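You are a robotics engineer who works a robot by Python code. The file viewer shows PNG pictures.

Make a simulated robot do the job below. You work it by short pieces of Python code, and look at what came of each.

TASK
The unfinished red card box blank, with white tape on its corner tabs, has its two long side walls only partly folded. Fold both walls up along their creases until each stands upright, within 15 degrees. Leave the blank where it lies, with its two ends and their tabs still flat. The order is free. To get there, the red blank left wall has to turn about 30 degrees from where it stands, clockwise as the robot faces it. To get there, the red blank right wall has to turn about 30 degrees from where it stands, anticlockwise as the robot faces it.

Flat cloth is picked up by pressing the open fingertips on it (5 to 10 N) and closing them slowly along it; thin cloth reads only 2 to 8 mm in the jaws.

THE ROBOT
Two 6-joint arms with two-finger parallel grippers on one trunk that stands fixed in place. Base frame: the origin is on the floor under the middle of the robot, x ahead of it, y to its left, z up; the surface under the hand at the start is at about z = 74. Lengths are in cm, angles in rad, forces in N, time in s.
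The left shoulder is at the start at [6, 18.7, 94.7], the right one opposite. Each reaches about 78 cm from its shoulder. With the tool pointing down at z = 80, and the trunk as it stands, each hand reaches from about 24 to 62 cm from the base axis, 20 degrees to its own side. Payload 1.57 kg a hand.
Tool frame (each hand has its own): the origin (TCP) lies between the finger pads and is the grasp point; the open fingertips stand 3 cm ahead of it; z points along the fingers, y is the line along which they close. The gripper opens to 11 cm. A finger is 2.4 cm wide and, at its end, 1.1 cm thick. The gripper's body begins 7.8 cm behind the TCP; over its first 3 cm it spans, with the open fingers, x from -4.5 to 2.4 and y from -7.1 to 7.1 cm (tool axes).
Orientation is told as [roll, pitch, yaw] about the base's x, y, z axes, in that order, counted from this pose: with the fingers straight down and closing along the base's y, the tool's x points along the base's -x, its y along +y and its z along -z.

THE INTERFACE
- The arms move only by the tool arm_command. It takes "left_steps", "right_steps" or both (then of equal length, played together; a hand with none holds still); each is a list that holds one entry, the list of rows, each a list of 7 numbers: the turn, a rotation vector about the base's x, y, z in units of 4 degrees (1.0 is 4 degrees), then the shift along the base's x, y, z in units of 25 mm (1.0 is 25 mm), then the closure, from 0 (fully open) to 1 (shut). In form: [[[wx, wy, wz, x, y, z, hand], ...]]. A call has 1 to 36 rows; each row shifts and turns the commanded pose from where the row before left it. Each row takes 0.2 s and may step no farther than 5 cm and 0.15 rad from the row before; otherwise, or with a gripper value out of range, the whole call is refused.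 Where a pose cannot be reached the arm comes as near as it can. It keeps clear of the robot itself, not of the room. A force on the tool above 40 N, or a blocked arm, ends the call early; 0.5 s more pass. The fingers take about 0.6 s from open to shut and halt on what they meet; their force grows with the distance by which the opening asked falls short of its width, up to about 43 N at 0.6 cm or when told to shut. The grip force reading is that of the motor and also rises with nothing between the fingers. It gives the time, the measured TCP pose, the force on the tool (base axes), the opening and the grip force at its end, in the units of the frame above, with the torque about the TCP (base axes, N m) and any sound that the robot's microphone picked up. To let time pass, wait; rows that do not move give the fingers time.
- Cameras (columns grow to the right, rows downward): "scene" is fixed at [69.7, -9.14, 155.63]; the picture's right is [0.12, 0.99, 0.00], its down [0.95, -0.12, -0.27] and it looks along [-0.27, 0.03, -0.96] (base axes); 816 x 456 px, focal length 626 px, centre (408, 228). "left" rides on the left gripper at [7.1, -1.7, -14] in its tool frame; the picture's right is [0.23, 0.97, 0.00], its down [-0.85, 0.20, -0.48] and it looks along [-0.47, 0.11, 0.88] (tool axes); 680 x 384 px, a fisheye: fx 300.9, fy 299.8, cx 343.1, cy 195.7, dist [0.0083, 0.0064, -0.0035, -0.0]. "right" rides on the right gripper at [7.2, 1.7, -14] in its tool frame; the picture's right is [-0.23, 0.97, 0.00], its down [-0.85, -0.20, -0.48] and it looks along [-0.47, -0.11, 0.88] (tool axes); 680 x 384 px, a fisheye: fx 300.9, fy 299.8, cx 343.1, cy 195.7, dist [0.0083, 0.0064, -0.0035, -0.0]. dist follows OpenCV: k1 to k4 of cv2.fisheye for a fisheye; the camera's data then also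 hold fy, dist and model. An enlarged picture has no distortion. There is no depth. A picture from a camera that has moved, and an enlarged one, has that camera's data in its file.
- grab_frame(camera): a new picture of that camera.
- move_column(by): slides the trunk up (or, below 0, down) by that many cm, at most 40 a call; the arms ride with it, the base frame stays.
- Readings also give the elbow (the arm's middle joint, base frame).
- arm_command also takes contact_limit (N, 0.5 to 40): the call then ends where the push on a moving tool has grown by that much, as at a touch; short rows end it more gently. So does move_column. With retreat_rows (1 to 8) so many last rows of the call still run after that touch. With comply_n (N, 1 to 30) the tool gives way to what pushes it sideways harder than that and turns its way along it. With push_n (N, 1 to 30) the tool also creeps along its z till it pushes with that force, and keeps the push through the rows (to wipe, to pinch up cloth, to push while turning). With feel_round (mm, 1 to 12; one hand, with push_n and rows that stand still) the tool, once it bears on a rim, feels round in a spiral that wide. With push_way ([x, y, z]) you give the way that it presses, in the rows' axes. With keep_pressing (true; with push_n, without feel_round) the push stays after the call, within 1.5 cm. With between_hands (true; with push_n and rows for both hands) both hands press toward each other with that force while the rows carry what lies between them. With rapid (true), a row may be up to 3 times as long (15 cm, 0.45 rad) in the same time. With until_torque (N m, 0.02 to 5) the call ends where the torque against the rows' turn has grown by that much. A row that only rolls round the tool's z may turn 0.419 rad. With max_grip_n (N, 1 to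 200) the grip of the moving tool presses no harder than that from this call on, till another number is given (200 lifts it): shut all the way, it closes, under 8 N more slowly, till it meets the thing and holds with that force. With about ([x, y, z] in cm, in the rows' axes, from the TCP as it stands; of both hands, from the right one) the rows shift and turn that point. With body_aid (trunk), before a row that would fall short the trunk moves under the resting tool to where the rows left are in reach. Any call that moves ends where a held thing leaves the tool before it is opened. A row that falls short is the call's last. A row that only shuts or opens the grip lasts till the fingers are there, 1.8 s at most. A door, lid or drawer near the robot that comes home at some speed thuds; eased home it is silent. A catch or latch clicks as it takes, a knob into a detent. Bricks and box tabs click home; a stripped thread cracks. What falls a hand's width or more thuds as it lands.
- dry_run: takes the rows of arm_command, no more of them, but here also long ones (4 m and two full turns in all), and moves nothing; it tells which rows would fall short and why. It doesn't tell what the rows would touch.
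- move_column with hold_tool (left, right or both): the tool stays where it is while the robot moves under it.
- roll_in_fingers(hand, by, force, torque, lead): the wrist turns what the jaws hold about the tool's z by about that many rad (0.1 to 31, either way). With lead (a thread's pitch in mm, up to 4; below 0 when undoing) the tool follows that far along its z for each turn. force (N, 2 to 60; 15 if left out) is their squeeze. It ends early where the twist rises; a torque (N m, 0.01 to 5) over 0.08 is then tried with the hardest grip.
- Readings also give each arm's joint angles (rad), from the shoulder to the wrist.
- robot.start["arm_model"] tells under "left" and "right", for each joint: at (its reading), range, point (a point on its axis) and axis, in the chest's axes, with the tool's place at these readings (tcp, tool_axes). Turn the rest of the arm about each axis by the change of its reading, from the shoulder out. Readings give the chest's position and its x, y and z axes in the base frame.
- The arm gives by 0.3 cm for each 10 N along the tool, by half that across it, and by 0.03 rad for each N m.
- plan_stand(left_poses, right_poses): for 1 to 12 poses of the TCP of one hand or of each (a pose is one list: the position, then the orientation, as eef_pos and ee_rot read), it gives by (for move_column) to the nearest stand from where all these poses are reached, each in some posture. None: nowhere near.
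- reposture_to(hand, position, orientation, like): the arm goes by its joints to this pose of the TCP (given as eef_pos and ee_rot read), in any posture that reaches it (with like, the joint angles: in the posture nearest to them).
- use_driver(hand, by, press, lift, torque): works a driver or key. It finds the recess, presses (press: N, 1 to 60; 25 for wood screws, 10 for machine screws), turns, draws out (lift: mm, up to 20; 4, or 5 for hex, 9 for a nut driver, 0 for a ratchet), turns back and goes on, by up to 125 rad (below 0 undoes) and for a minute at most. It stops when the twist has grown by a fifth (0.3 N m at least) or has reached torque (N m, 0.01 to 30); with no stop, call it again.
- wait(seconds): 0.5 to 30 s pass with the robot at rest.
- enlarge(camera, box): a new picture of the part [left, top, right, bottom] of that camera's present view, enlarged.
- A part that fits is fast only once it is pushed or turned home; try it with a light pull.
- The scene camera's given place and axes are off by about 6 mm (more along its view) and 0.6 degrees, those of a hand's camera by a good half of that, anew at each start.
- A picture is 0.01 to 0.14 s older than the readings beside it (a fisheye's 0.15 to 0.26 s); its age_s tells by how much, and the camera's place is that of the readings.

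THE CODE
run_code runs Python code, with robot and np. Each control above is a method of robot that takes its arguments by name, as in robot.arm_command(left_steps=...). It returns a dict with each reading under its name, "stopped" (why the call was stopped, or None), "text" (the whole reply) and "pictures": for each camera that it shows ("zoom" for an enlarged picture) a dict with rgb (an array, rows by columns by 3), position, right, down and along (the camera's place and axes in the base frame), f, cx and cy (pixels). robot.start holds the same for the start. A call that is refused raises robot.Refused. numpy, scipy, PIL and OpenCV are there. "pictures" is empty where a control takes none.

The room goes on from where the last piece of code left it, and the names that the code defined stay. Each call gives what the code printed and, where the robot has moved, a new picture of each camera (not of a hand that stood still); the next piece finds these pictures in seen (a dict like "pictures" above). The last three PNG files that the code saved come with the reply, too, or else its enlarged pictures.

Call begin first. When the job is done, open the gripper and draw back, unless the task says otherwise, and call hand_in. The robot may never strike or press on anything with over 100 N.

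Request:
begin()

```text
The code runs in /workdir/runs/start0.
t: 0.0
left_eef_pos: [42.52, 15.68, 95.19]
left_ee_rot: [0.001, 0.002, 0.001]
left_contact_force: [-0.1, -0.9, 0.8]
left_ft_torque: [-0.01, -0.02, 0.01]
left_finger_gap: 10.97
left_grip_force: 0.1
left_joint angles: [-0.086, 0.284, 0.0, 1.482, 0.0, 1.375, 0.084]
left_elbow: [17.35, 17.72, 121.44]
right_eef_pos: [50.05, -25.57, 98.75]
right_ee_rot: [0.001, 0.002, 0.0]
right_contact_force: [0.1, 0.4, -0.6]
right_ft_torque: [-0.01, -0.01, 0.0]
right_finger_gap: 11.0
right_grip_force: 0.1
right_joint angles: [0.152, 0.67, 0.0, 0.709, 0.0, 1.763, -0.152]
right_elbow: [26.19, -21.67, 115.1]
trunk travel left (down, up): [-47.5, 51.5]
chest position: [0.16, -0.02, 94.69]
chest axes: [[1.0, -0.0002, -0.0015], [0.0002, 1.0, 0.0003], [0.0015, -0.0003, 1.0]]
at 0 s; pictures: scene, right, left
```

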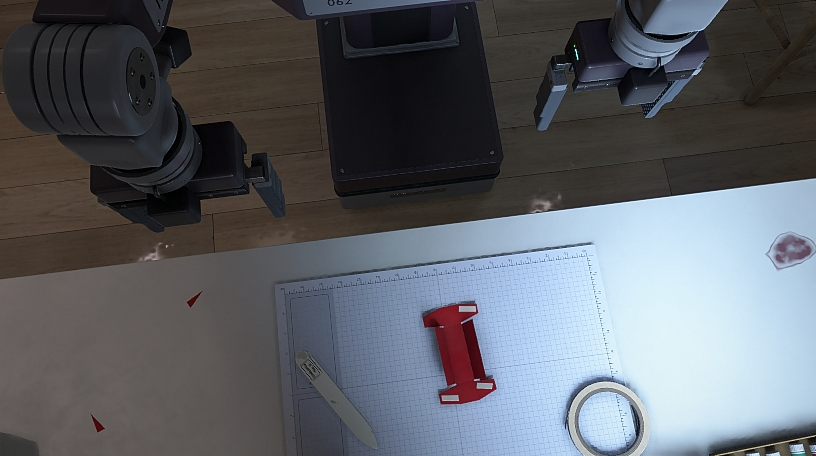

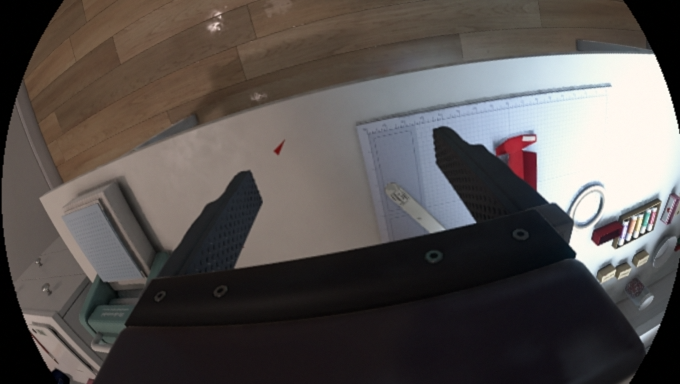

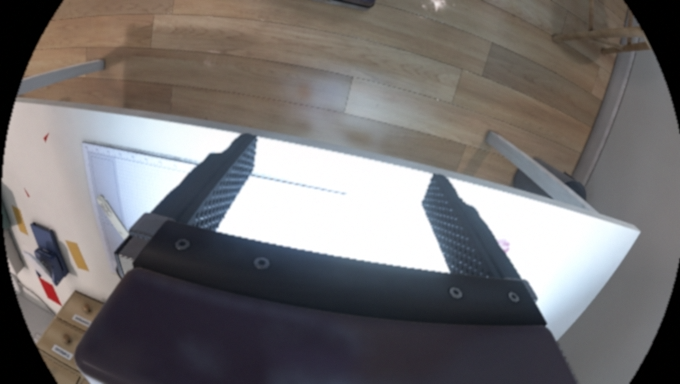

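```python
r=robot.enlarge(camera="scene", box=[390,285,530,420])
z=r['pictures']['zoom']
print({k:v for k,v in z.items() if k!='rgb'}, z['rgb'].shape)
print(robot.start.keys())
print(robot.start['arm_model'])
for k,v in robot.start['pictures'].items(): print(k,{a:b for a,b in v.items() if a!='rgb'})
```

```text
{'position': array([ 69.7 ,  -9.14, 155.63]), 'right': array([0.1223, 0.9925, 0.    ]), 'down': array([ 0.9547, -0.1177, -0.2735]), 'along': array([-0.2714,  0.0334, -0.9619]), 'f': 2115.9, 'cx': 232.4, 'cy': -192.5, 'age_s': 0.111} (456, 816, 3)
dict_keys(['stopped', 'text', 't', 'left_eef_pos', 'left_ee_rot', 'left_contact_force', 'left_ft_torque', 'left_finger_gap', 'left_grip_force', 'left_joint angles', 'left_elbow', 'right_eef_pos', 'right_ee_rot', 'right_contact_force', 'right_ft_torque', 'right_finger_gap', 'right_grip_force', 'right_joint angles', 'right_elbow', 'trunk travel left (down, up)', 'chest position', 'chest axes', 'pictures', 'arm_model'])
{'left': {'at': [-0.08482, 0.28449, 0.0, 1.48091, 0.0, 1.37567, 0.08447], 'range': [[-2.25147, 2.25147], [-0.31416, 2.70526], [0.0, 0.0], [0.03491, 2.56563], [-2.86234, 2.86234], [-0.95993, 2.00713], [-3.00197, 3.00197]], 'point': [[5.87, 18.76, -9.96], [5.86, 18.76, 0.04], [8.24, 18.56, 8.27], [17.0, 17.82, 26.54], [25.51, 17.1, 28.27], [42.22, 15.68, 24.99], [42.23, 15.67, 17.99]], 'axis': [[-0.0015, 0.0003, 1.0], [0.0846, 0.9964, -0.0001], [0.0, 0.0, 0.0], [0.0846, 0.9964, -0.0001], [-0.9779, 0.0831, 0.192], [0.0847, 0.9964, -0.0001], [-0.002, 0.0002, 1.0]], 'slides': [False, False, False, False, False, False, False], 'tcp': [42.26, 15.67, 0.69], 'tool_axes': [[-1.0, 0.0003, -0.002], [0.0003, 1.0, -0.0002], [0.002, -0.0002, -1.0]]}, 'right': {'at': [0.15237, 0.66968, 0.0, 0.70808, 0.0, 1.76331, -0.15202],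 'range': [[-2.25147, 2.25147], [-0.31416, 2.70526], [0.0, 0.0], [0.03491, 2.56563], [-2.86234, 2.86234], [-0.95993, 2.00713], [-3.00197, 3.00197]], 'point': [[5.87, -18.72, -9.95], [5.86, -18.71, 0.05], [11.11, -19.52, 6.77], [25.94, -21.8, 20.4], [33.11, -22.9, 25.23], [49.68, -25.44, 28.54], [49.69, -25.44, 21.54]], 'axis': [[0.0015, -0.0003, -1.0], [0.1518, 0.9884, 0.0], [0.0, 0.0, 0.0], [0.1518, 0.9884, 0.0], [0.9698, -0.1489, 0.1933], [0.1518, 0.9884, 0.0], [0.0019, -0.0003, -1.0]], 'slides': [False, False, False, False, False, False, False], 'tcp': [49.73, -25.45, 4.24], 'tool_axes': [[-1.0, 0.0003, -0.0019], [0.0003, 1.0, -0.0003], [0.0019, -0.0003, -1.0]]}}
scene {'position': array([ 69.7 ,  -9.14, 155.63]), 'right': array([0.1223, 0.9925, 0.    ]), 'down': array([ 0.9547, -0.1177, -0.2735]), 'along': array([-0.2714,  0.0334, -0.9619]), 'f': 626.4, 'cx': 408.0, 'cy': 228.0, 'age_s': 0.111}
right {'position': array([ 42.94, -23.78, 112.75]), 'right': array([0.2286, 0.9735, 0.0017]), 'down': array([ 0.8557, -0.2017,  0.4764]), 'along': array([ 0.4641, -0.1074, -0.8792]), 'f': 300.9, 'cx': 343.1, 'cy': 195.7, 'fy': 299.8, 'dist': array([ 0.0083,  0.0064, -0.0035, -0.    ]), 'model': 'fisheye', 'age_s': 0.22}
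left {'position': array([ 35.36,  13.95, 109.17]), 'right': array([-2.252e-01,  9.743e-01, -3.000e-04]), 'down': array([0.8561, 0.198 , 0.4774]), 'along': array([ 0.4653,  0.1072, -0.8787]), 'f': 300.9, 'cx': 343.1, 'cy': 195.7, 'fy': 299.8, 'dist': array([ 0.0083,  0.0064, -0.0035, -0.    ]), 'model': 'fisheye', 'age_s': 0.165}
at 0 s; pictures: 002_zoom.png
```

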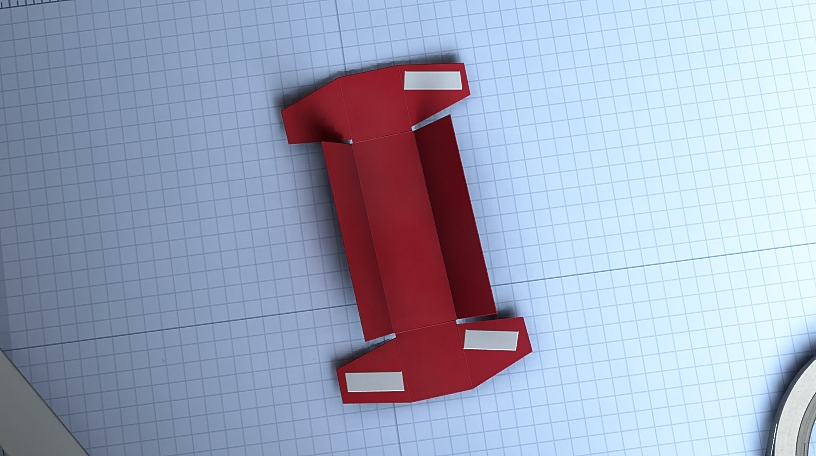

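```python
from PIL import Image
import cv2
def ray(p,u,v):
    if p.get('model')=='fisheye':
        K=np.array([[p['f'],0,p['cx']],[0,p['fy'],p['cy']],[0,0,1.]])
        a=cv2.fisheye.undistortPoints(np.array([[[u,v]]],float),K,np.array(p['dist'],float))[0,0]
    else:
        a=[(u-p['cx'])/p['f'],(v-p['cy'])/p['f']]
    d=np.array(p['along'])+a[0]*np.array(p['right'])+a[1]*np.array(p['down'])
    return np.array(p['position']),d/np.linalg.norm(d)
def onz(p,u,v,zz):
    o,d=ray(p,u,v); return o+d*(zz-o[2])/d[2]
def proj(p,P):
    q=np.array(P,float)-p['position']
    x,y,zz=q@p['right'],q@p['down'],q@p['along']
    if p.get('model')=='fisheye':
        r=np.hypot(x,y); th=np.arctan2(r,zz); k=p['dist']
        td=th*(1+k[0]*th**2+k[1]*th**4+k[2]*th**6+k[3]*th**8)
        return np.array([p['cx']+p['f']*td*x/r,p['cy']+p['fy']*td*y/r])
    return np.array([p['cx']+p['f']*x/zz,p['cy']+p['f']*y/zz])
Z0=z
pts={'b_nr':(352,144),'b_nl':(413,131),'b_fr':(395,333),'b_fl':(457,320),'endnear_r':(342,76),'endnear_l':(403,64),'endfar_r':(412,402),'endfar_l':(474,389),'tab_nr':(281,110),'tab_nl':(464,63),'tab_fr':(343,403),'tab_fl':(532,351)}
for k,v in pts.items(): print(k,onz(z,*v,74.3).round(2))
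for k,v in {'wr_n':(321,141),'wr_f':(365,341),'wl_n':(450,115),'wl_f':(496,314)}.items(): print(k,onz(z,*v,76.7).round(2))
r=robot.enlarge(camera="scene", box=[415,295,505,410])
Z1=r['pictures']['zoom']
```

```text
b_nr [60.59 -3.41 74.3 ]
b_nl [60.38 -1.03 74.3 ]
b_fr [67.73 -2.79 74.3 ]
b_fl [67.55 -0.42 74.3 ]
endnear_r [57.96 -3.44 74.3 ]
endnear_l [57.78 -1.04 74.3 ]
endfar_r [70.27 -2.52 74.3 ]
endfar_l [70.09 -0.17 74.3 ]
tab_nr [58.97 -5.94 74.3 ]
tab_nl [58.03  1.31 74.3 ]
tab_fr [69.99 -5.06 74.3 ]
tab_fl [69.    2.18 74.3 ]
wr_n [60.61 -4.71 76.7 ]
wr_f [67.94 -4.09 76.7 ]
wl_n [60.24  0.19 76.7 ]
wl_f [67.58  0.76 76.7 ]
at 0 s; pictures: 003_zoom.png
```

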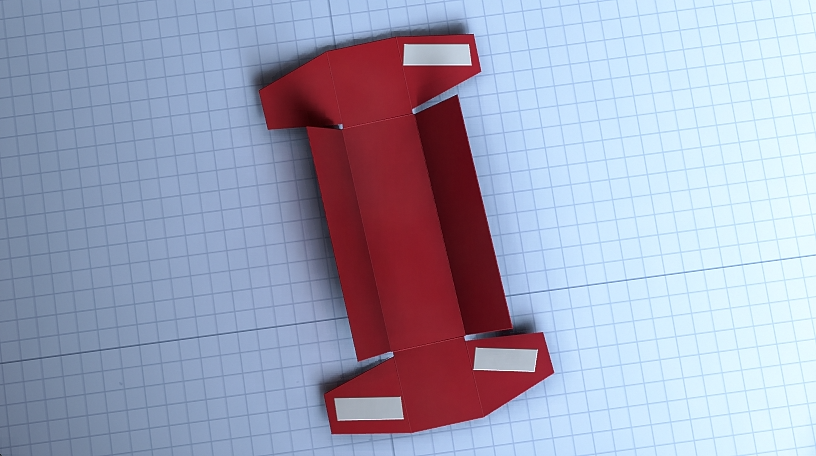

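```python
from scipy.spatial.transform import Rotation as Rot
R0=np.diag([-1.,1,-1])
def Rof(rpy): return Rot.from_euler('xyz',rpy).as_matrix()@R0
state=dict(robot.start)
def upd(r):
    for k,v in r.items():
        if k!='pictures': state[k]=v
    return r
def rows_to(hand,pos,rpy,grip,step=2.0,astep=0.1,n=None,frm=None):
    p0=np.array(state[hand+'_eef_pos'] if frm is None else frm[0],float); r0=state[hand+'_ee_rot'] if frm is None else frm[1]
    dp=np.array(pos,float)-p0
    rv=(Rot.from_euler('xyz',rpy)*Rot.from_euler('xyz',r0).inv()).as_rotvec()
    if n is None: n=int(max(1,np.ceil(np.linalg.norm(dp)/step),np.ceil(np.linalg.norm(rv)/astep)))
    return [list(np.degrees(rv)/4/n)+list(dp/2.5/n)+[grip] for _ in range(n)]
yaw=np.radians(4.9)
for tilt in (15,20,25,30,35,40):
    rpy=[0,-np.radians(tilt),yaw]
    zt=Rof(rpy)[:,2]
    tip=np.array([64.06,-1.91,75.8])
    p=tip-3*zt
    print(tilt,p.round(2))
    try:
        print(robot.plan_stand(right_poses=[list(p)+rpy, list(p+[0,0,6])+rpy])['text'])
    except Exception as e: print(e)
    print(robot.dry_run(right_steps=[rows_to('right',p,rpy,0)])['text'])
```

```text
15 [63.29 -1.98 78.7 ]
by: None
every row is in reach
20 [63.04 -2.   78.62]
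by: None
every row is in reach
25 [62.8  -2.02 78.52]
by: 10.0
every row is in reach
30 [62.57 -2.04 78.4 ]
by: 10.0
every row is in reach
35 [62.35 -2.06 78.26]
by: 10.0
every row is in reach
40 [62.14 -2.07 78.1 ]
by: 0.0
every row is in reach
at 0 s; pictures: scene
```

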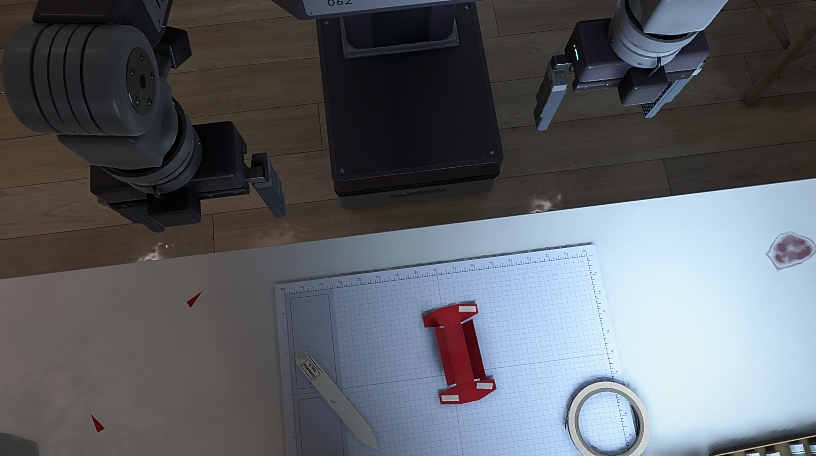

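```python
rpy=[0,-np.radians(30),yaw]
rows=rows_to('right',[57,-2.5,86],rpy,0,step=2.0)
print(robot.dry_run(right_steps=[rows])['text'])
r=upd(robot.arm_command(right_steps=[rows]))
print(r['text'])
```

```text
every row is in reach
t: 3.9
left_eef_pos: [42.52, 15.73, 95.21]
left_ee_rot: [0.001, 0.002, 0.001]
left_contact_force: [0.1, -0.2, -0.2]
left_ft_torque: [-0.01, 0.01, -0.01]
left_finger_gap: 10.97
left_grip_force: 0.1
left_joint angles: [-0.086, 0.286, 0.0, 1.478, 0.0, 1.379, 0.086]
left_elbow: [17.35, 17.72, 121.44]
right_eef_pos: [57.11, -2.44, 86.07]
right_ee_rot: [0.0, -0.526, 0.085]
right_contact_force: [0.0, 0.7, 0.2]
right_ft_torque: [0.0, -0.01, 0.01]
right_finger_gap: 11.0
right_grip_force: 0.1
right_joint angles: [-0.377, 0.569, 0.0, 1.532, -0.281, 0.552, 0.494]
right_elbow: [22.52, -12.04, 117.11]
right joints allow a turn about the tool's z of: [2.443, -3.491]
trunk travel left (down, up): [-47.5, 51.5]
chest position: [0.15, 0.03, 94.69]
chest axes: [[1.0, 0.0, -0.0014], [0.0, 1.0, -0.0004], [0.0014, 0.0004, 1.0]]
at 4 s; pictures: scene, right
```

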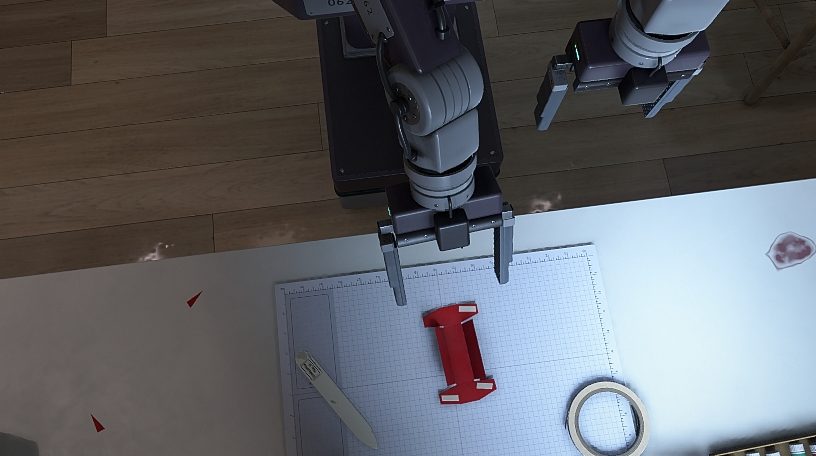

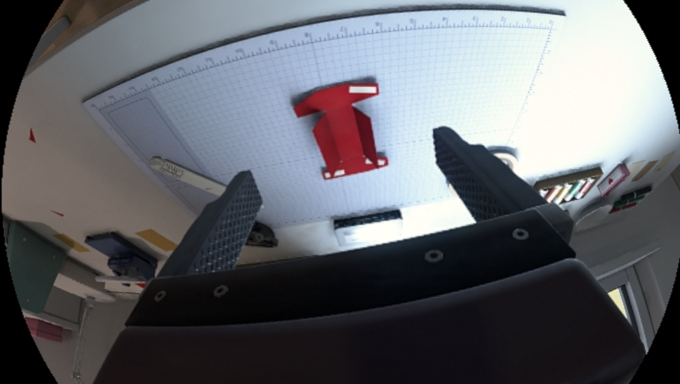

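```python
H1=robot.enlarge(camera="right", box=[280,70,405,190])['pictures']['zoom']
print({k:v for k,v in H1.items() if k!='rgb'})
S1=robot.enlarge(camera="scene", box=[365,190,535,320])['pictures']['zoom']
print({k:v for k,v in S1.items() if k!='rgb'})
```

```text
{'position': array([43.66, -1.83, 94.53]), 'right': array([0.1145, 0.9868, 0.1141]), 'down': array([ 0.5147, -0.1572,  0.8429]), 'along': array([ 0.8497, -0.0378, -0.5259]), 'f': 1519.0, 'cx': 343.3, 'cy': 697.5, 'age_s': 0.229}
{'position': array([ 69.7 ,  -9.14, 155.63]), 'right': array([0.1223, 0.9925, 0.    ]), 'down': array([ 0.9547, -0.1177, -0.2735]), 'along': array([-0.2714,  0.0334, -0.9619]), 'f': 2197.3, 'cx': 260.7, 'cy': 133.3, 'age_s': 0.12}
at 4 s; pictures: 020_zoom.png, 021_zoom.png
```

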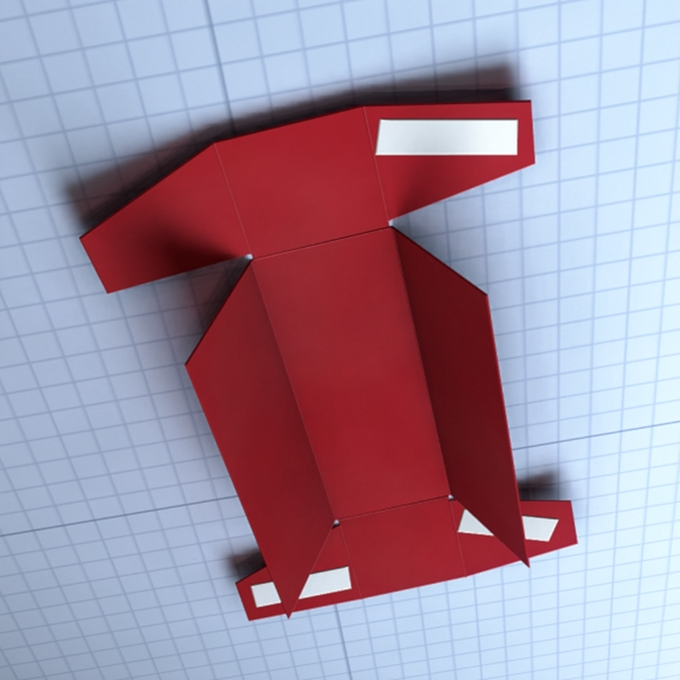

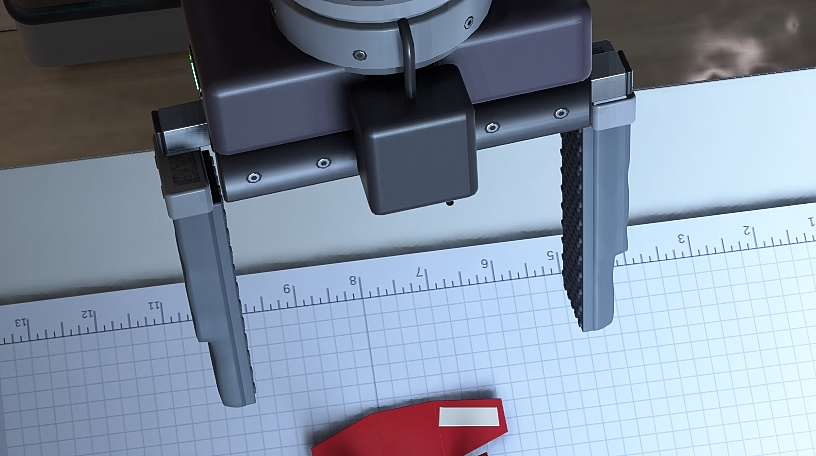

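```python
def tri(obs):
    A=np.zeros((3,3));b=np.zeros(3)
    rs=[ray(p,*uv) for p,uv in obs]
    for o,d in rs:
        M=np.eye(3)-np.outer(d,d);A+=M;b+=M@o
    X=np.linalg.solve(A,b)
    return X,[round(float(np.linalg.norm(np.cross(X-o,d))),2) for o,d in rs]
s={'b_nr':(343,129),'b_nl':(415,114),'b_fr':(393,351),'b_fl':(465,336),'wr_n':(306,126),'wr_f':(358,361),'wl_n':(458,95),'wl_f':(512,329),'en_r':(329,50),'en_l':(400,36),'ef_r':(413,432),'ef_l':(485,417),'t_nl':(473,33),'t_nr':(259,90),'t_fr':(331,433),'t_fl':(554,373)}
h={'b_nr':(252,260),'b_nl':(393,227),'b_fr':(336,519),'b_fl':(450,494),'wr_n':(185,364),'wr_f':(289,618),'wl_n':(488,294),'wl_f':(529,568),'en_r':(215,143),'en_l':(363,106),'ef_r':(360,599),'ef_l':(467,576),'t_nl':(531,100),'t_nr':(79,237),'t_fr':(249,621),'t_fl':(578,543)}
T={}
for k in s:
    X,e=tri([(Z1,s[k]),(H1,h[k])]);T[k]=X;print(k,X.round(2),e)
R=Rof(state['right_ee_rot']);P=np.array(state['right_eef_pos'])
for sy in (-5.5,5.5):
    for sx in (-1,0,1):
        q=P+R@np.array([sx,sy,3]);print(sy,sx,proj(S1,q).round(0),proj(seen['right'],q).round(0))
F1=robot.enlarge(camera="right", box=[180,150,300,280])['pictures']['zoom']
F2=robot.enlarge(camera="right", box=[410,110,540,240])['pictures']['zoom']
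```

```text
b_nr [60.73 -3.29 75.43] [0.18, 0.18]
b_nl [60.52 -0.94 75.47] [0.16, 0.16]
b_fr [67.77 -2.71 75.39] [0.15, 0.15]
b_fl [67.58 -0.39 75.38] [0.16, 0.16]
wr_n [60.74 -4.54 77.46] [0.21, 0.21]
wr_f [67.99 -3.94 77.44] [0.18, 0.18]
wl_n [60.32  0.27 77.5 ] [0.15, 0.15]
wl_f [67.6   0.83 77.47] [0.15, 0.15]
en_r [58.19 -3.42 75.7 ] [0.17, 0.17]
en_l [58.01 -1.14 75.72] [0.11, 0.11]
ef_r [70.26 -2.5  75.67] [0.12, 0.12]
ef_l [70.08 -0.19 75.64] [0.14, 0.14]
t_nl [58.22  1.23 75.96] [0.15, 0.15]
t_nr [59.25 -5.8  75.92] [0.21, 0.21]
t_fr [70.   -4.96 75.94] [0.19, 0.19]
t_fl [69.03  2.1  76.03] [0.14, 0.14]
-5.5 -1 [267. 444.] [266. 202.]
-5.5 0 [262. 420.] [261. 189.]
-5.5 1 [256. 397.] [255. 175.]
5.5 -1 [595. 374.] [431. 167.]
5.5 0 [586. 352.] [430. 153.]
5.5 1 [578. 329.] [428. 138.]
at 4 s; pictures: 022_zoom.png, 023_zoom.png
```

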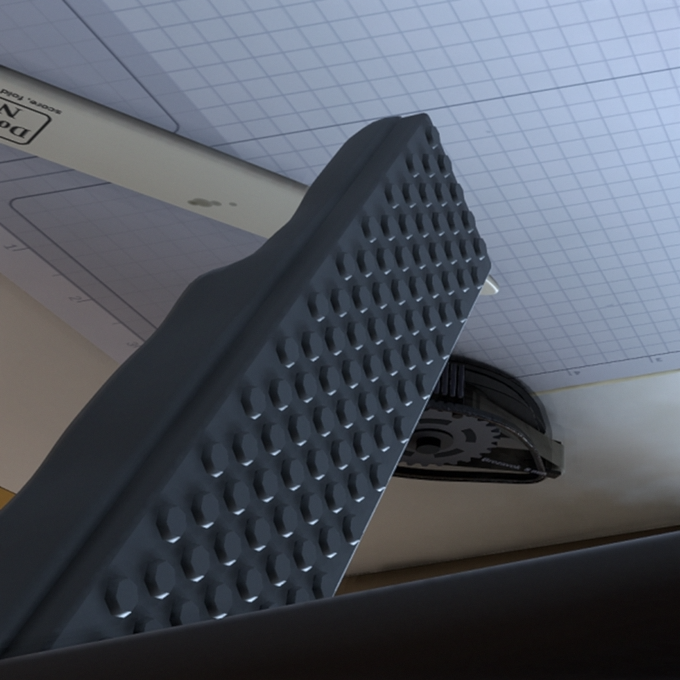

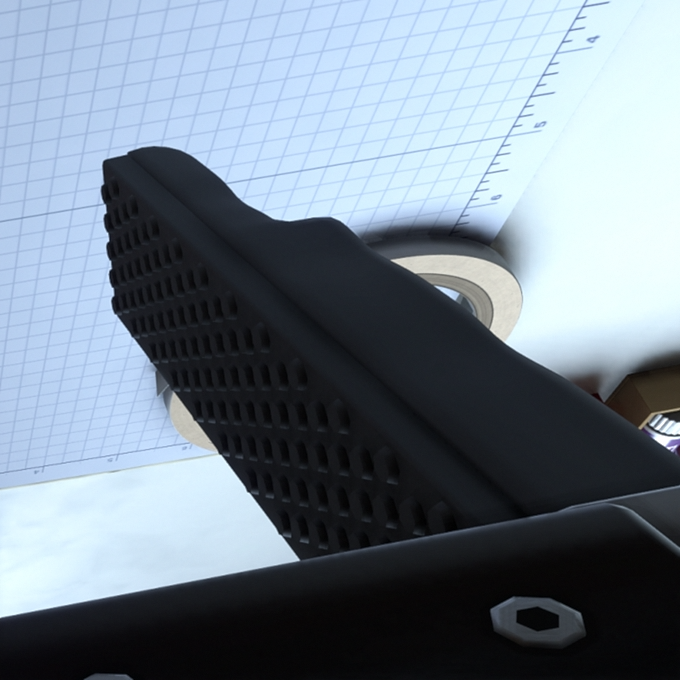

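```python
rpy=[0,-np.radians(20),yaw]
R=Rof(rpy)
tip=np.array([64.3,-1.75,80.0]); p=tip-3*R[:,2]
rows=rows_to('right',p,rpy,0,step=1.0)
print(robot.dry_run(right_steps=[rows])['text'])
r=upd(robot.arm_command(right_steps=[rows]))
print(r['text'])
pc=robot.grab_frame(camera='right')['pictures']['right']
c=proj(pc,[64.1,-1.8,75.5]);print(c)
H2=robot.enlarge(camera="right", box=[int(c[0]-95),max(0,int(c[1]-105)),int(c[0]+95),int(c[1]+75)])['pictures']['zoom']
print({k:v for k,v in H2.items() if k!='rgb'})
```

```text
every row is in reach
t: 5.8
left_eef_pos: [42.53, 15.73, 95.21]
left_ee_rot: [0.001, 0.002, 0.001]
left_contact_force: [-0.5, 0.4, -0.3]
left_ft_torque: [-0.01, 0.04, -0.05]
left_finger_gap: 10.97
left_grip_force: 0.1
left_joint angles: [-0.086, 0.284, 0.0, 1.48, 0.0, 1.377, 0.086]
left_elbow: [17.35, 17.72, 121.44]
right_eef_pos: [63.08, -1.75, 82.84]
right_ee_rot: [0.004, -0.346, 0.082]
right_contact_force: [-0.3, 0.4, 0.0]
right_ft_torque: [-0.02, 0.01, 0.02]
right_finger_gap: 11.0
right_grip_force: 0.0
right_joint angles: [-0.321, 1.011, 0.0, 0.742, -0.091, 1.052, 0.271]
right_elbow: [30.7, -10.73, 107.23]
right joints allow a turn about the tool's z of: [2.618, -3.142]
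trunk travel left (down, up): [-47.5, 51.5]
chest position: [0.21, 0.01, 94.69]
chest axes: [[1.0, 0.0, -0.0018], [0.0, 1.0, -0.0004], [0.0018, 0.0004, 1.0]]
[335.64365792 126.38350115]
{'position': array([51.52, -1.04, 93.65]), 'right': array([0.129 , 0.9886, 0.0779]), 'down': array([ 0.6568, -0.144 ,  0.7401]), 'along': array([ 0.743 , -0.0443, -0.6679]), 'f': 919.1, 'cx': 371.1, 'cy': 647.0, 'age_s': 0.227}
at 6 s; pictures: scene, right, 027_zoom.png
```

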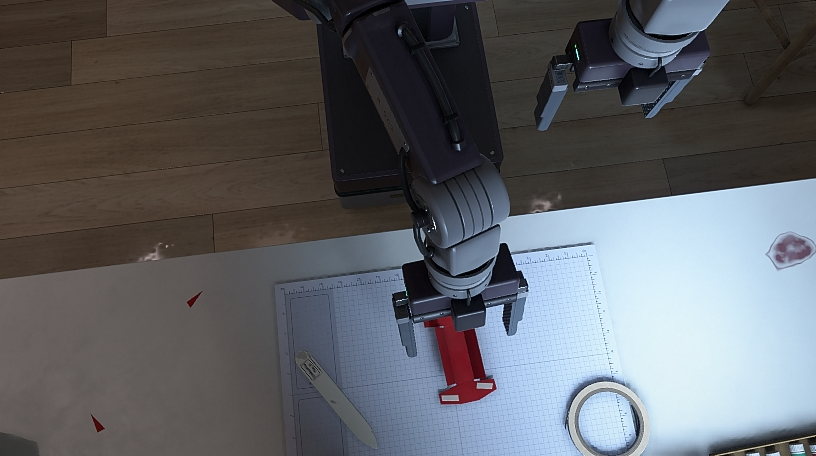

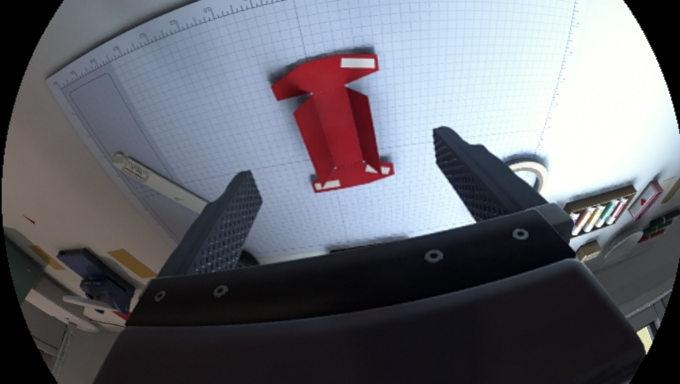

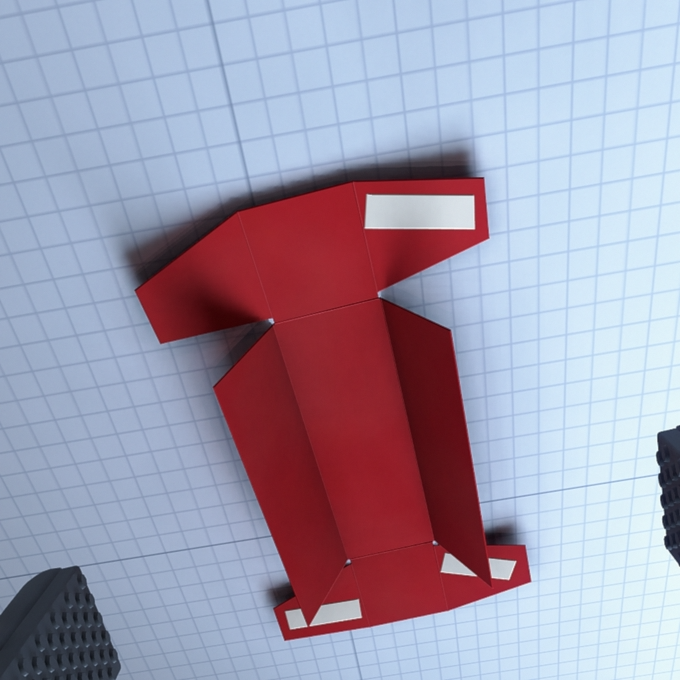

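```python
h2={'b_nr':(275,323),'b_nl':(381,297),'b_fr':(348,559),'b_fl':(434,540),'wr_n':(214,386),'wr_f':(310,627),'wl_n':(452,329),'wl_f':(491,587),'en_r':(239,211),'en_l':(354,182),'ef_r':(369,627),'ef_l':(450,610),'t_nl':(484,178),'t_nr':(135,290),'t_fr':(284,641),'t_fl':(531,581)}
for k in s:
    X,e=tri([(H2,h2[k]),(H1,h[k])]);print(k,X.round(2),e)
print('bone',onz(seen['scene'],378,448,75),onz(seen['scene'],345,400,75),'roll',onz(seen['scene'],567,420,76))
r=upd(robot.arm_command(right_steps=[[[0,0,0,0,0,-1.0/2.5,0]]*3],contact_limit=3))
print(r['stopped'],r['right_eef_pos'],r['right_contact_force'])
if not r['stopped']:
    r=upd(robot.arm_command(right_steps=[[[0,0,0,0,0,-0.1/2.5,0]]*28],contact_limit=2.5))
    print(r['text'])
```

```text
b_nr [61.9  -3.12 74.15] [0.07, 0.07]
b_nl [61.64 -0.66 74.23] [0.05, 0.05]
b_fr [69.4  -2.56 74.1 ] [0.06, 0.06]
b_fl [ 6.907e+01 -7.000e-02  7.421e+01] [0.07, 0.07]
wr_n [61.96 -4.46 76.26] [0.05, 0.05]
wr_f [69.84 -3.83 76.15] [0.08, 0.08]
wl_n [61.46  0.64 76.36] [0.06, 0.06]
wl_f [68.83  1.18 76.61] [0.05, 0.05]
en_r [59.27 -3.31 74.33] [0.05, 0.05]
en_l [59.1  -0.91 74.3 ] [0.06, 0.06]
ef_r [72.01 -2.34 74.43] [0.08, 0.08]
ef_l [71.67  0.15 74.52] [0.09, 0.09]
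t_nl [59.34  1.68 74.54] [0.05, 0.05]
t_nr [60.42 -5.82 74.58] [0.04, 0.04]
t_fr [71.83 -4.92 74.66] [0.06, 0.06]
t_fl [70.41  2.52 75.04] [0.07, 0.07]
bone [ 74.1238594  -13.36763298  75.        ] [ 68.02410303 -16.81727804  75.        ] roll [73.6803855   9.83988438 76.        ]
None [63.03, -1.73, 79.74] [0.2, 0.0, 0.4]
t: 13.0
left_eef_pos: [42.6, 15.74, 95.16]
left_ee_rot: [0.001, 0.002, 0.001]
left_contact_force: [1.1, 0.0, 0.1]
left_ft_torque: [0.01, -0.03, -0.02]
left_finger_gap: 10.97
left_grip_force: 0.0
left_joint angles: [-0.086, 0.284, 0.0, 1.478, 0.0, 1.379, 0.086]
left_elbow: [17.35, 17.72, 121.44]
right_eef_pos: [62.96, -1.79, 77.47]
right_ee_rot: [0.0, -0.348, 0.084]
right_contact_force: [0.0, -0.3, 0.6]
right_ft_torque: [-0.07, -0.01, -0.03]
right_finger_gap: 11.0
right_grip_force: 0.1
right_joint angles: [-0.323, 1.058, 0.0, 0.855, -0.105, 0.89, 0.291]
right_elbow: [31.07, -10.1, 105.71]
right joints allow a turn about the tool's z of: [2.618, -3.316]
trunk travel left (down, up): [-47.5, 51.5]
chest position: [0.2, 0.01, 94.68]
chest axes: [[1.0, 0.0, -0.0017], [0.0, 1.0, -0.0004], [0.0017, 0.0004, 1.0]]
stopped in row 26 (right hand): the force on the tool changed by as much as was asked; the commanded pose now lies on the row's line, as far along as the tool got
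at 13 s; pictures: scene, right
```

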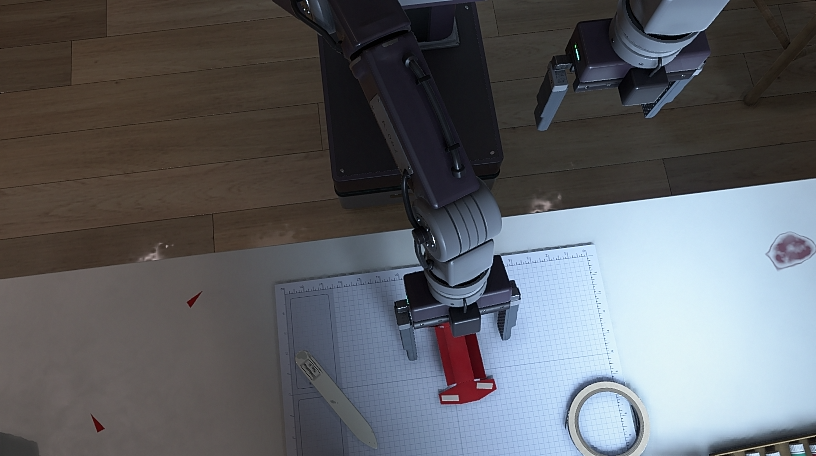

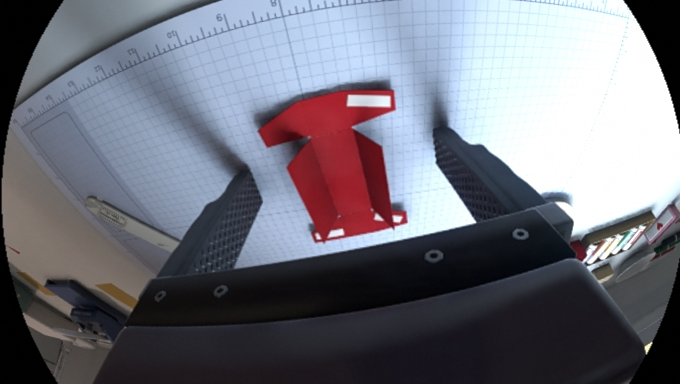

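```python
H3=robot.enlarge(camera="right", box=[235,70,455,260])['pictures']['zoom']
print({k:v for k,v in H3.items() if k!='rgb'},H3['rgb'].shape)
S3=robot.enlarge(camera="scene", box=[385,290,535,410])['pictures']['zoom']
touch=dict(state)
```

```text
{'position': array([51.51, -0.98, 88.2 ]), 'right': array([0.1326, 0.9881, 0.0779]), 'down': array([ 0.6552, -0.1464,  0.7411]), 'along': array([ 0.7437, -0.0472, -0.6669]), 'f': 835.3, 'cx': 333.5, 'cy': 439.9, 'age_s': 0.213} (680, 680, 3)
at 13 s; pictures: 032_zoom.png, 033_zoom.png
```

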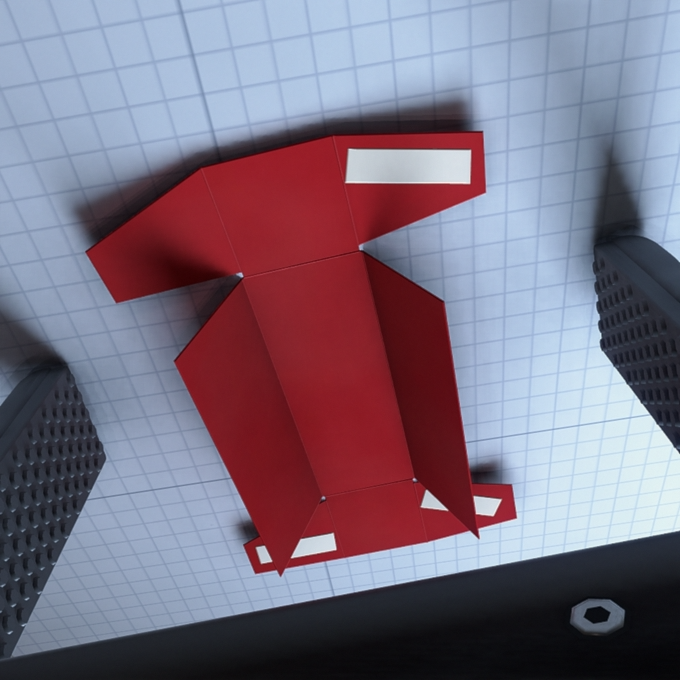

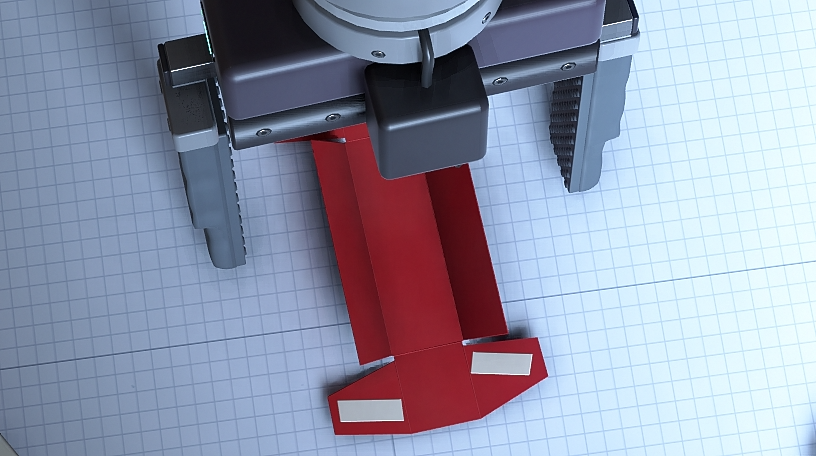

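```python
h3={'b_nr':(243,277),'b_nl':(363,250),'b_fr':(323,496),'b_fl':(414,478),'wr_n':(175,361),'wr_f':(281,576),'wl_n':(444,301),'wl_f':(479,540)}
P=np.array(state['right_eef_pos']); ax=np.array([np.cos(0.084),np.sin(0.084),0]); lat=np.array([-ax[1],ax[0],0])
def loc(X): d=X-P; return np.array([d@ax,d@lat,X[2]]).round(2)
for k in h3:
    X,e=tri([(H2,h2[k]),(H1,h[k]),(H3,h3[k])]);print(k,X.round(2),e,loc(X), loc(onz(H3,*h3[k],74.28)) if k[0]=='b' else '')
for nm,uv,zz in (('fr_low',(69,365),74.25),('fl_low',(594,246),74.25),('fr_up',(106,458),75.07),('fl_up',(601,348),75.07)):
    print(nm,loc(onz(H3,*uv,zz)))
print('scene')
for nm,uv,zz in (('fr_up',(246,263),75.07),('fl_up',(568,192),75.07),('b_nr',(346,141),74.28),('b_fr',(394,354),74.28),('b_fl',(463,340),74.28)):
    print(nm,loc(onz(S3,*uv,zz)))
```

```text
b_nr [61.89 -3.13 74.13] [0.07, 0.07, 0.04] [-1.18 -1.25 74.13] [-1.34 -1.22 74.28]
b_nl [61.64 -0.65 74.19] [0.04, 0.07, 0.04] [-1.22  1.25 74.19] [-1.33  1.28 74.28]
b_fr [69.34 -2.56 74.16] [0.06, 0.06, 0.01] [ 6.3  -1.3  74.16] [ 6.17 -1.28 74.28]
b_fl [ 6.902e+01 -7.000e-02  7.425e+01] [0.07, 0.07, 0.01] [ 6.19  1.21 74.25] [ 6.17  1.22 74.28]
wr_n [61.94 -4.46 76.28] [0.06, 0.05, 0.02] [-1.24 -2.58 76.28] 
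wr_f [69.66 -3.82 76.31] [0.09, 0.07, 0.03] [ 6.5  -2.59 76.31] 
wl_n [61.47  0.65 76.33] [0.06, 0.07, 0.03] [-1.28  2.56 76.33] 
wl_f [68.76  1.18 76.67] [0.04, 0.07, 0.03] [ 6.02  2.48 76.67] 
fr_low [-0.09 -5.59 74.25]
fl_low [-0.12  5.89 74.25]
fr_up [ 2.19 -5.64 75.07]
fl_up [ 2.01  5.84 75.07]
scene
fr_up [ 0.77 -5.57 75.07]
fl_up [ 0.7   5.47 75.07]
b_nr [-2.56 -1.37 74.28]
b_fr [ 4.63 -1.36 74.28]
b_fl [ 4.66  0.99 74.28]
at 13 s; pictures: none, as the robot has not moved
```

```python
def g(gap): return float(1-gap/11.0)
def shift(d,gap,n=1): return [[0,0,0]+list(np.array(d,float)/2.5/n)+[g(gap)] for _ in range(n)]
def show(r): print(r['stopped'],'t',r['t'],'pos',r['right_eef_pos'],'rot',r['right_ee_rot'],'F',r['right_contact_force'],'gap',r['right_finger_gap'],'grip',r['right_grip_force'])
rows=shift([0,0,1.4],11,3)+shift(2.1*ax-0.13*lat,11,4)+[shift([0,0,0],gp)[0] for gp in (10,9,8,7,6.2,6.2,6.2)]
print(robot.dry_run(right_steps=[rows])['text'])
r=upd(robot.arm_command(right_steps=[rows]));show(r)
H4=robot.enlarge(camera="right", box=[245,40,445,240])['pictures']['zoom']
S4=robot.enlarge(camera="scene", box=[400,300,520,410])['pictures']['zoom']
```

```text
every row is in reach
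None t 17.0 pos [65.2, -1.64, 78.88] rot [0.0, -0.352, 0.084] F [-0.9, -0.3, 0.3] gap 6.2 grip 0.1
at 17 s; pictures: scene, right, 036_zoom.png, 037_zoom.png
```

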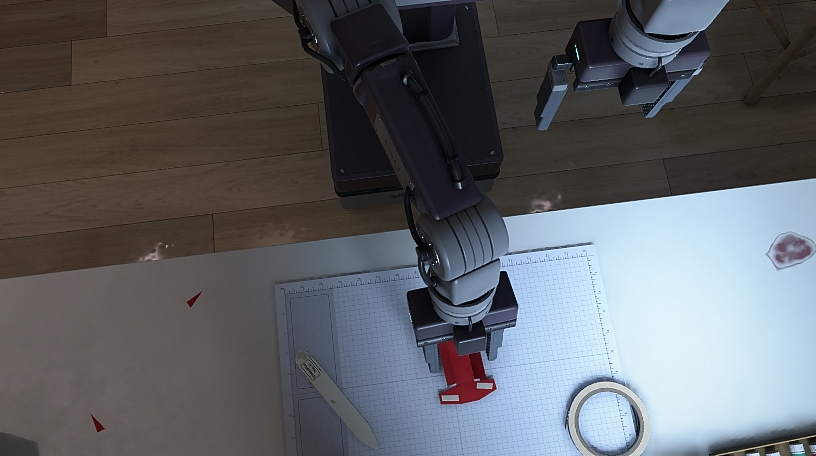

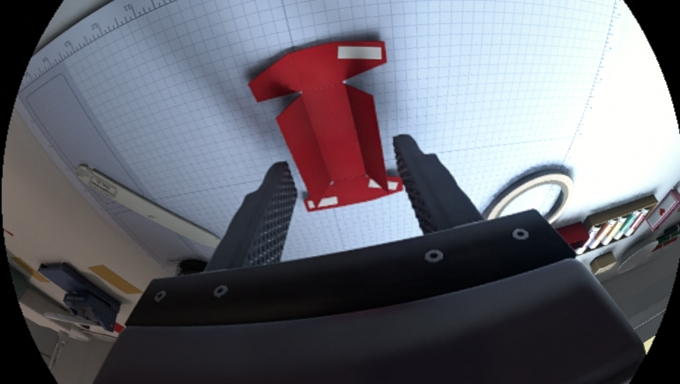

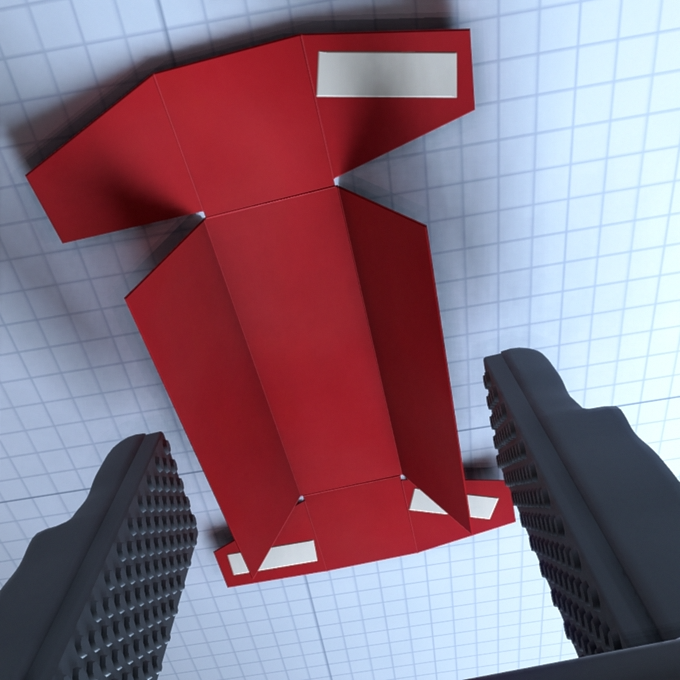

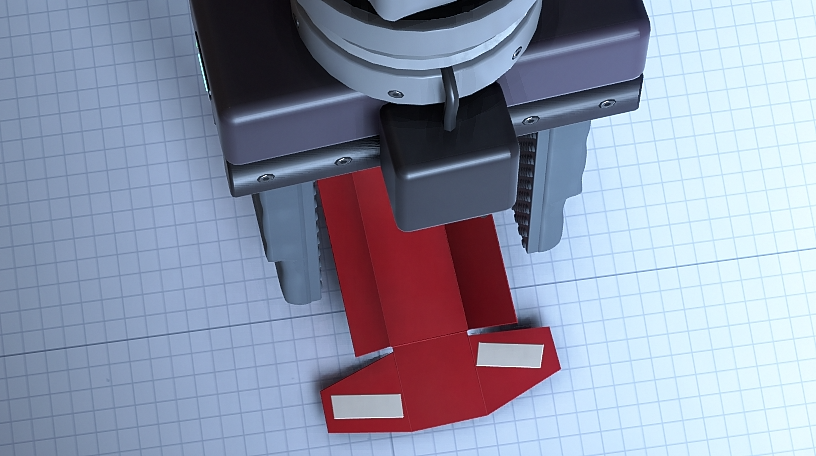

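```python
P=np.array(state['right_eef_pos'])
h4={'b_nr':(205,217),'b_nl':(337,185),'b_fr':(301,495),'b_fl':(402,474),'wr_n':(125,298),'wr_f':(254,578),'wl_n':(427,225),'wl_f':(471,533)}
for k in h4:
    print(k,loc(onz(H4,*h4[k],74.28 if k[0]=='b' else 76.4)))
for nm,uv,zz in (('fr_low',(162,433),75.66),('fl_low',(485,359),75.66),('fr_up',(196,535),76.48)):
    print(nm,loc(onz(H4,*uv,zz)))
from scipy.optimize import least_squares
def fit(p,obs,Hw=2.5,L=7.5,W=2.5,zb=74.28,x0=None):
    def model(x):
        cx,cy,yw,ar,al,zz=x
        a=np.array([np.cos(yw),np.sin(yw),0]);l=np.array([-a[1],a[0],0]);c=np.array([cx,cy,zz]);up=np.array([0,0,1.])
        m={}
        for e,se in (('n',-1),('f',1)):
            for sd,ss,an in (('r',-1,ar),('l',1,al)):
                b=c+se*L/2*a+ss*W/2*l
                m['b_'+e+sd]=b
                m['w'+sd+'_'+e]=b+Hw*(ss*np.cos(an)*l+np.sin(an)*up)-se*0.03*a
        return m
    def res(x):
        m=model(x); return np.concatenate([proj(p,m[k])-np.array(v) for k,v in obs.items()]+[[(x[5]-zb)*10]])
    o=least_squares(res,x0 or [65.4,-1.6,0.084,1.4,1.4,zb])
    x=o.x
    print('centre',x[[0,1,5]].round(2),'yaw',np.degrees(x[2]).round(1),'right wall',np.degrees(x[3]).round(1),'left wall',np.degrees(x[4]).round(1),'rms px',np.sqrt(np.mean(o.fun**2)).round(1))
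    return x
for p_,o_ in ((H1,h),(H2,h2),(H3,h3),(H4,h4),(Z1,{k:s[k] for k in h4})): fit(p_,o_)
```

```text
b_nr [-3.44 -1.18 74.28]
b_nl [-3.42  1.29 74.28]
b_fr [ 4.08 -1.24 74.28]
b_fl [ 4.1   1.28 74.28]
wr_n [-3.47 -2.54 76.4 ]
wr_f [ 4.32 -2.55 76.4 ]
wl_n [-3.47  2.63 76.4 ]
wl_f [ 4.28  2.56 76.4 ]
fr_low [ 0.13 -3.27 75.66]
fl_low [ 0.08  3.4  75.66]
fr_up [ 2.42 -3.31 76.48]
Traceback (most recent call last):
  File "code12", line 25, in <module>
    for p_,o_ in ((H1,h),(H2,h2),(H3,h3),(H4,h4),(Z1,{k:s[k] for k in h4})): fit(p_,o_)
                                                                             ~~~^^^^^^^
  File "code12", line 21, in fit
    o=least_squares(res,x0 or [65.4,-1.6,0.084,1.4,1.4,zb])
  File "code12", line 20, in res
    m=model(x); return np.concatenate([proj(p,m[k])-np.array(v) for k,v in obs.items()]+[[(x[5]-zb)*10]])
                                              ~^^^
KeyError: 'en_r'
at 17 s; pictures: none, as the robot has not moved
```

```python
for p_,o_ in ((H1,h),(H2,h2),(H3,h3),(H4,h4),(Z1,s)): fit(p_,{k:o_[k] for k in h4})
rows=[shift([0,0,0],gp)[0] for gp in (5.85,5.5,5.15,4.8,4.45,4.1,3.75,3.4,3.05,2.7,2.7,2.7)]
r=upd(robot.arm_command(right_steps=[rows],max_grip_n=10));show(r)
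H5=robot.enlarge(camera="right", box=[245,40,445,240])['pictures']['zoom']
S5=robot.enlarge(camera="scene", box=[400,300,520,410])['pictures']['zoom']
```

```text
centre [65.29 -1.66 74.38] yaw 4.5 right wall 59.6 left wall 59.4 rms px 2.3
centre [65.34 -1.54 74.37] yaw 4.6 right wall 60.2 left wall 59.3 rms px 2.0
centre [65.18 -1.58 74.48] yaw 4.5 right wall 59.8 left wall 59.8 rms px 1.8
centre [65.34 -1.57 74.53] yaw 4.6 right wall 59.7 left wall 59.3 rms px 2.2
centre [64.04 -1.86 73.96] yaw 4.6 right wall 60.0 left wall 61.7 rms px 2.5
None t 21.9 pos [65.26, -1.83, 78.97] rot [-0.006, -0.346, 0.084] F [-0.4, -0.9, 0.4] gap 3.17 grip 0.1
at 22 s; pictures: scene, right, 040_zoom.png, 041_zoom.png
```

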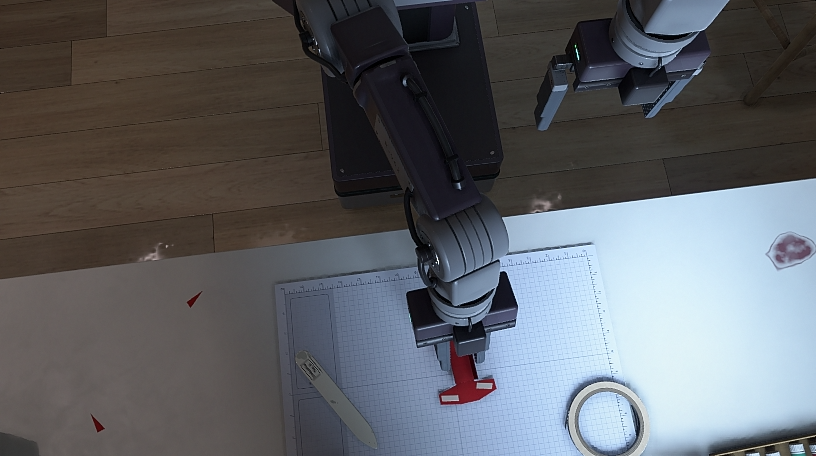

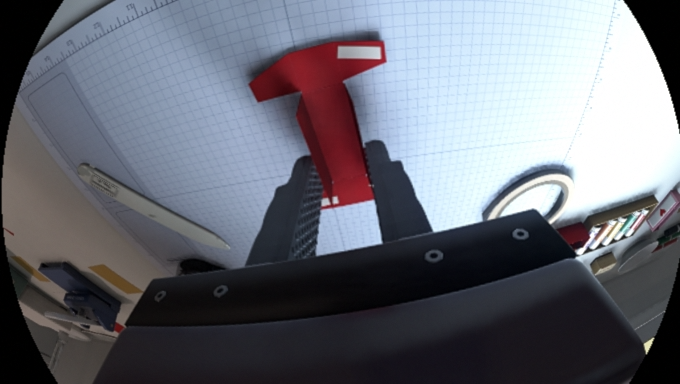

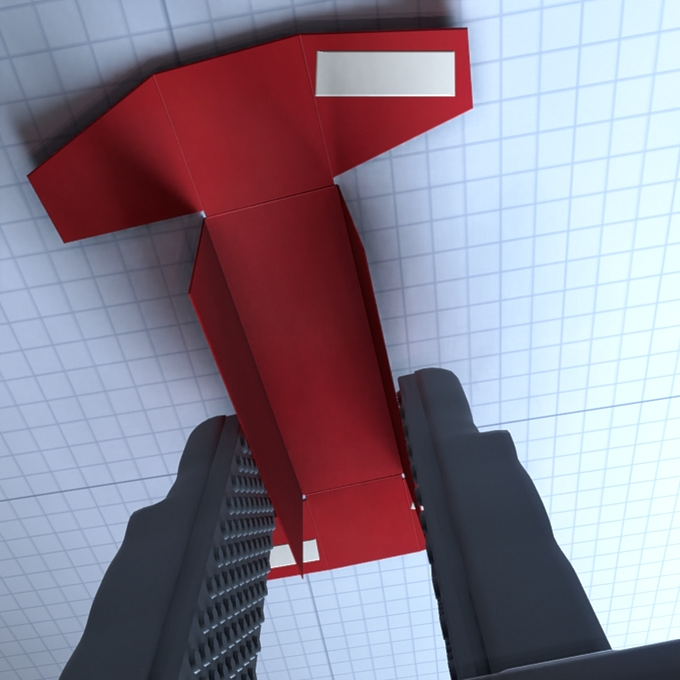

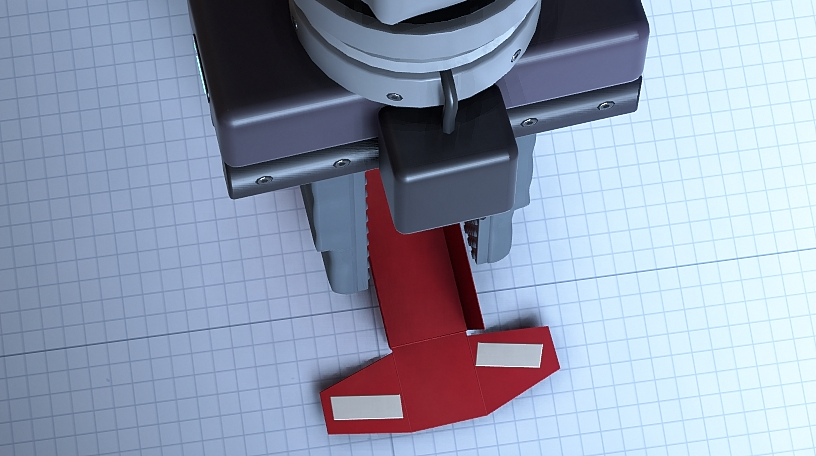

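```python
r=upd(robot.wait(seconds=1.0));show(r)
fit(H5,{'b_nr':(205,217),'b_nl':(336,184),'b_fr':(303,495),'b_fl':(402,474),'wr_n':(189,292),'wr_f':(302,578),'wl_n':(353,227)})
```

```text
None t 22.9 pos [65.16, -1.72, 78.97] rot [0.005, -0.345, 0.081] F [0.3, -0.5, 0.1] gap 3.2 grip 0.0
centre [65.12 -1.61 74.42] yaw 5.6 right wall 87.0 left wall 84.9 rms px 6.8
at 23 s; pictures: scene
```

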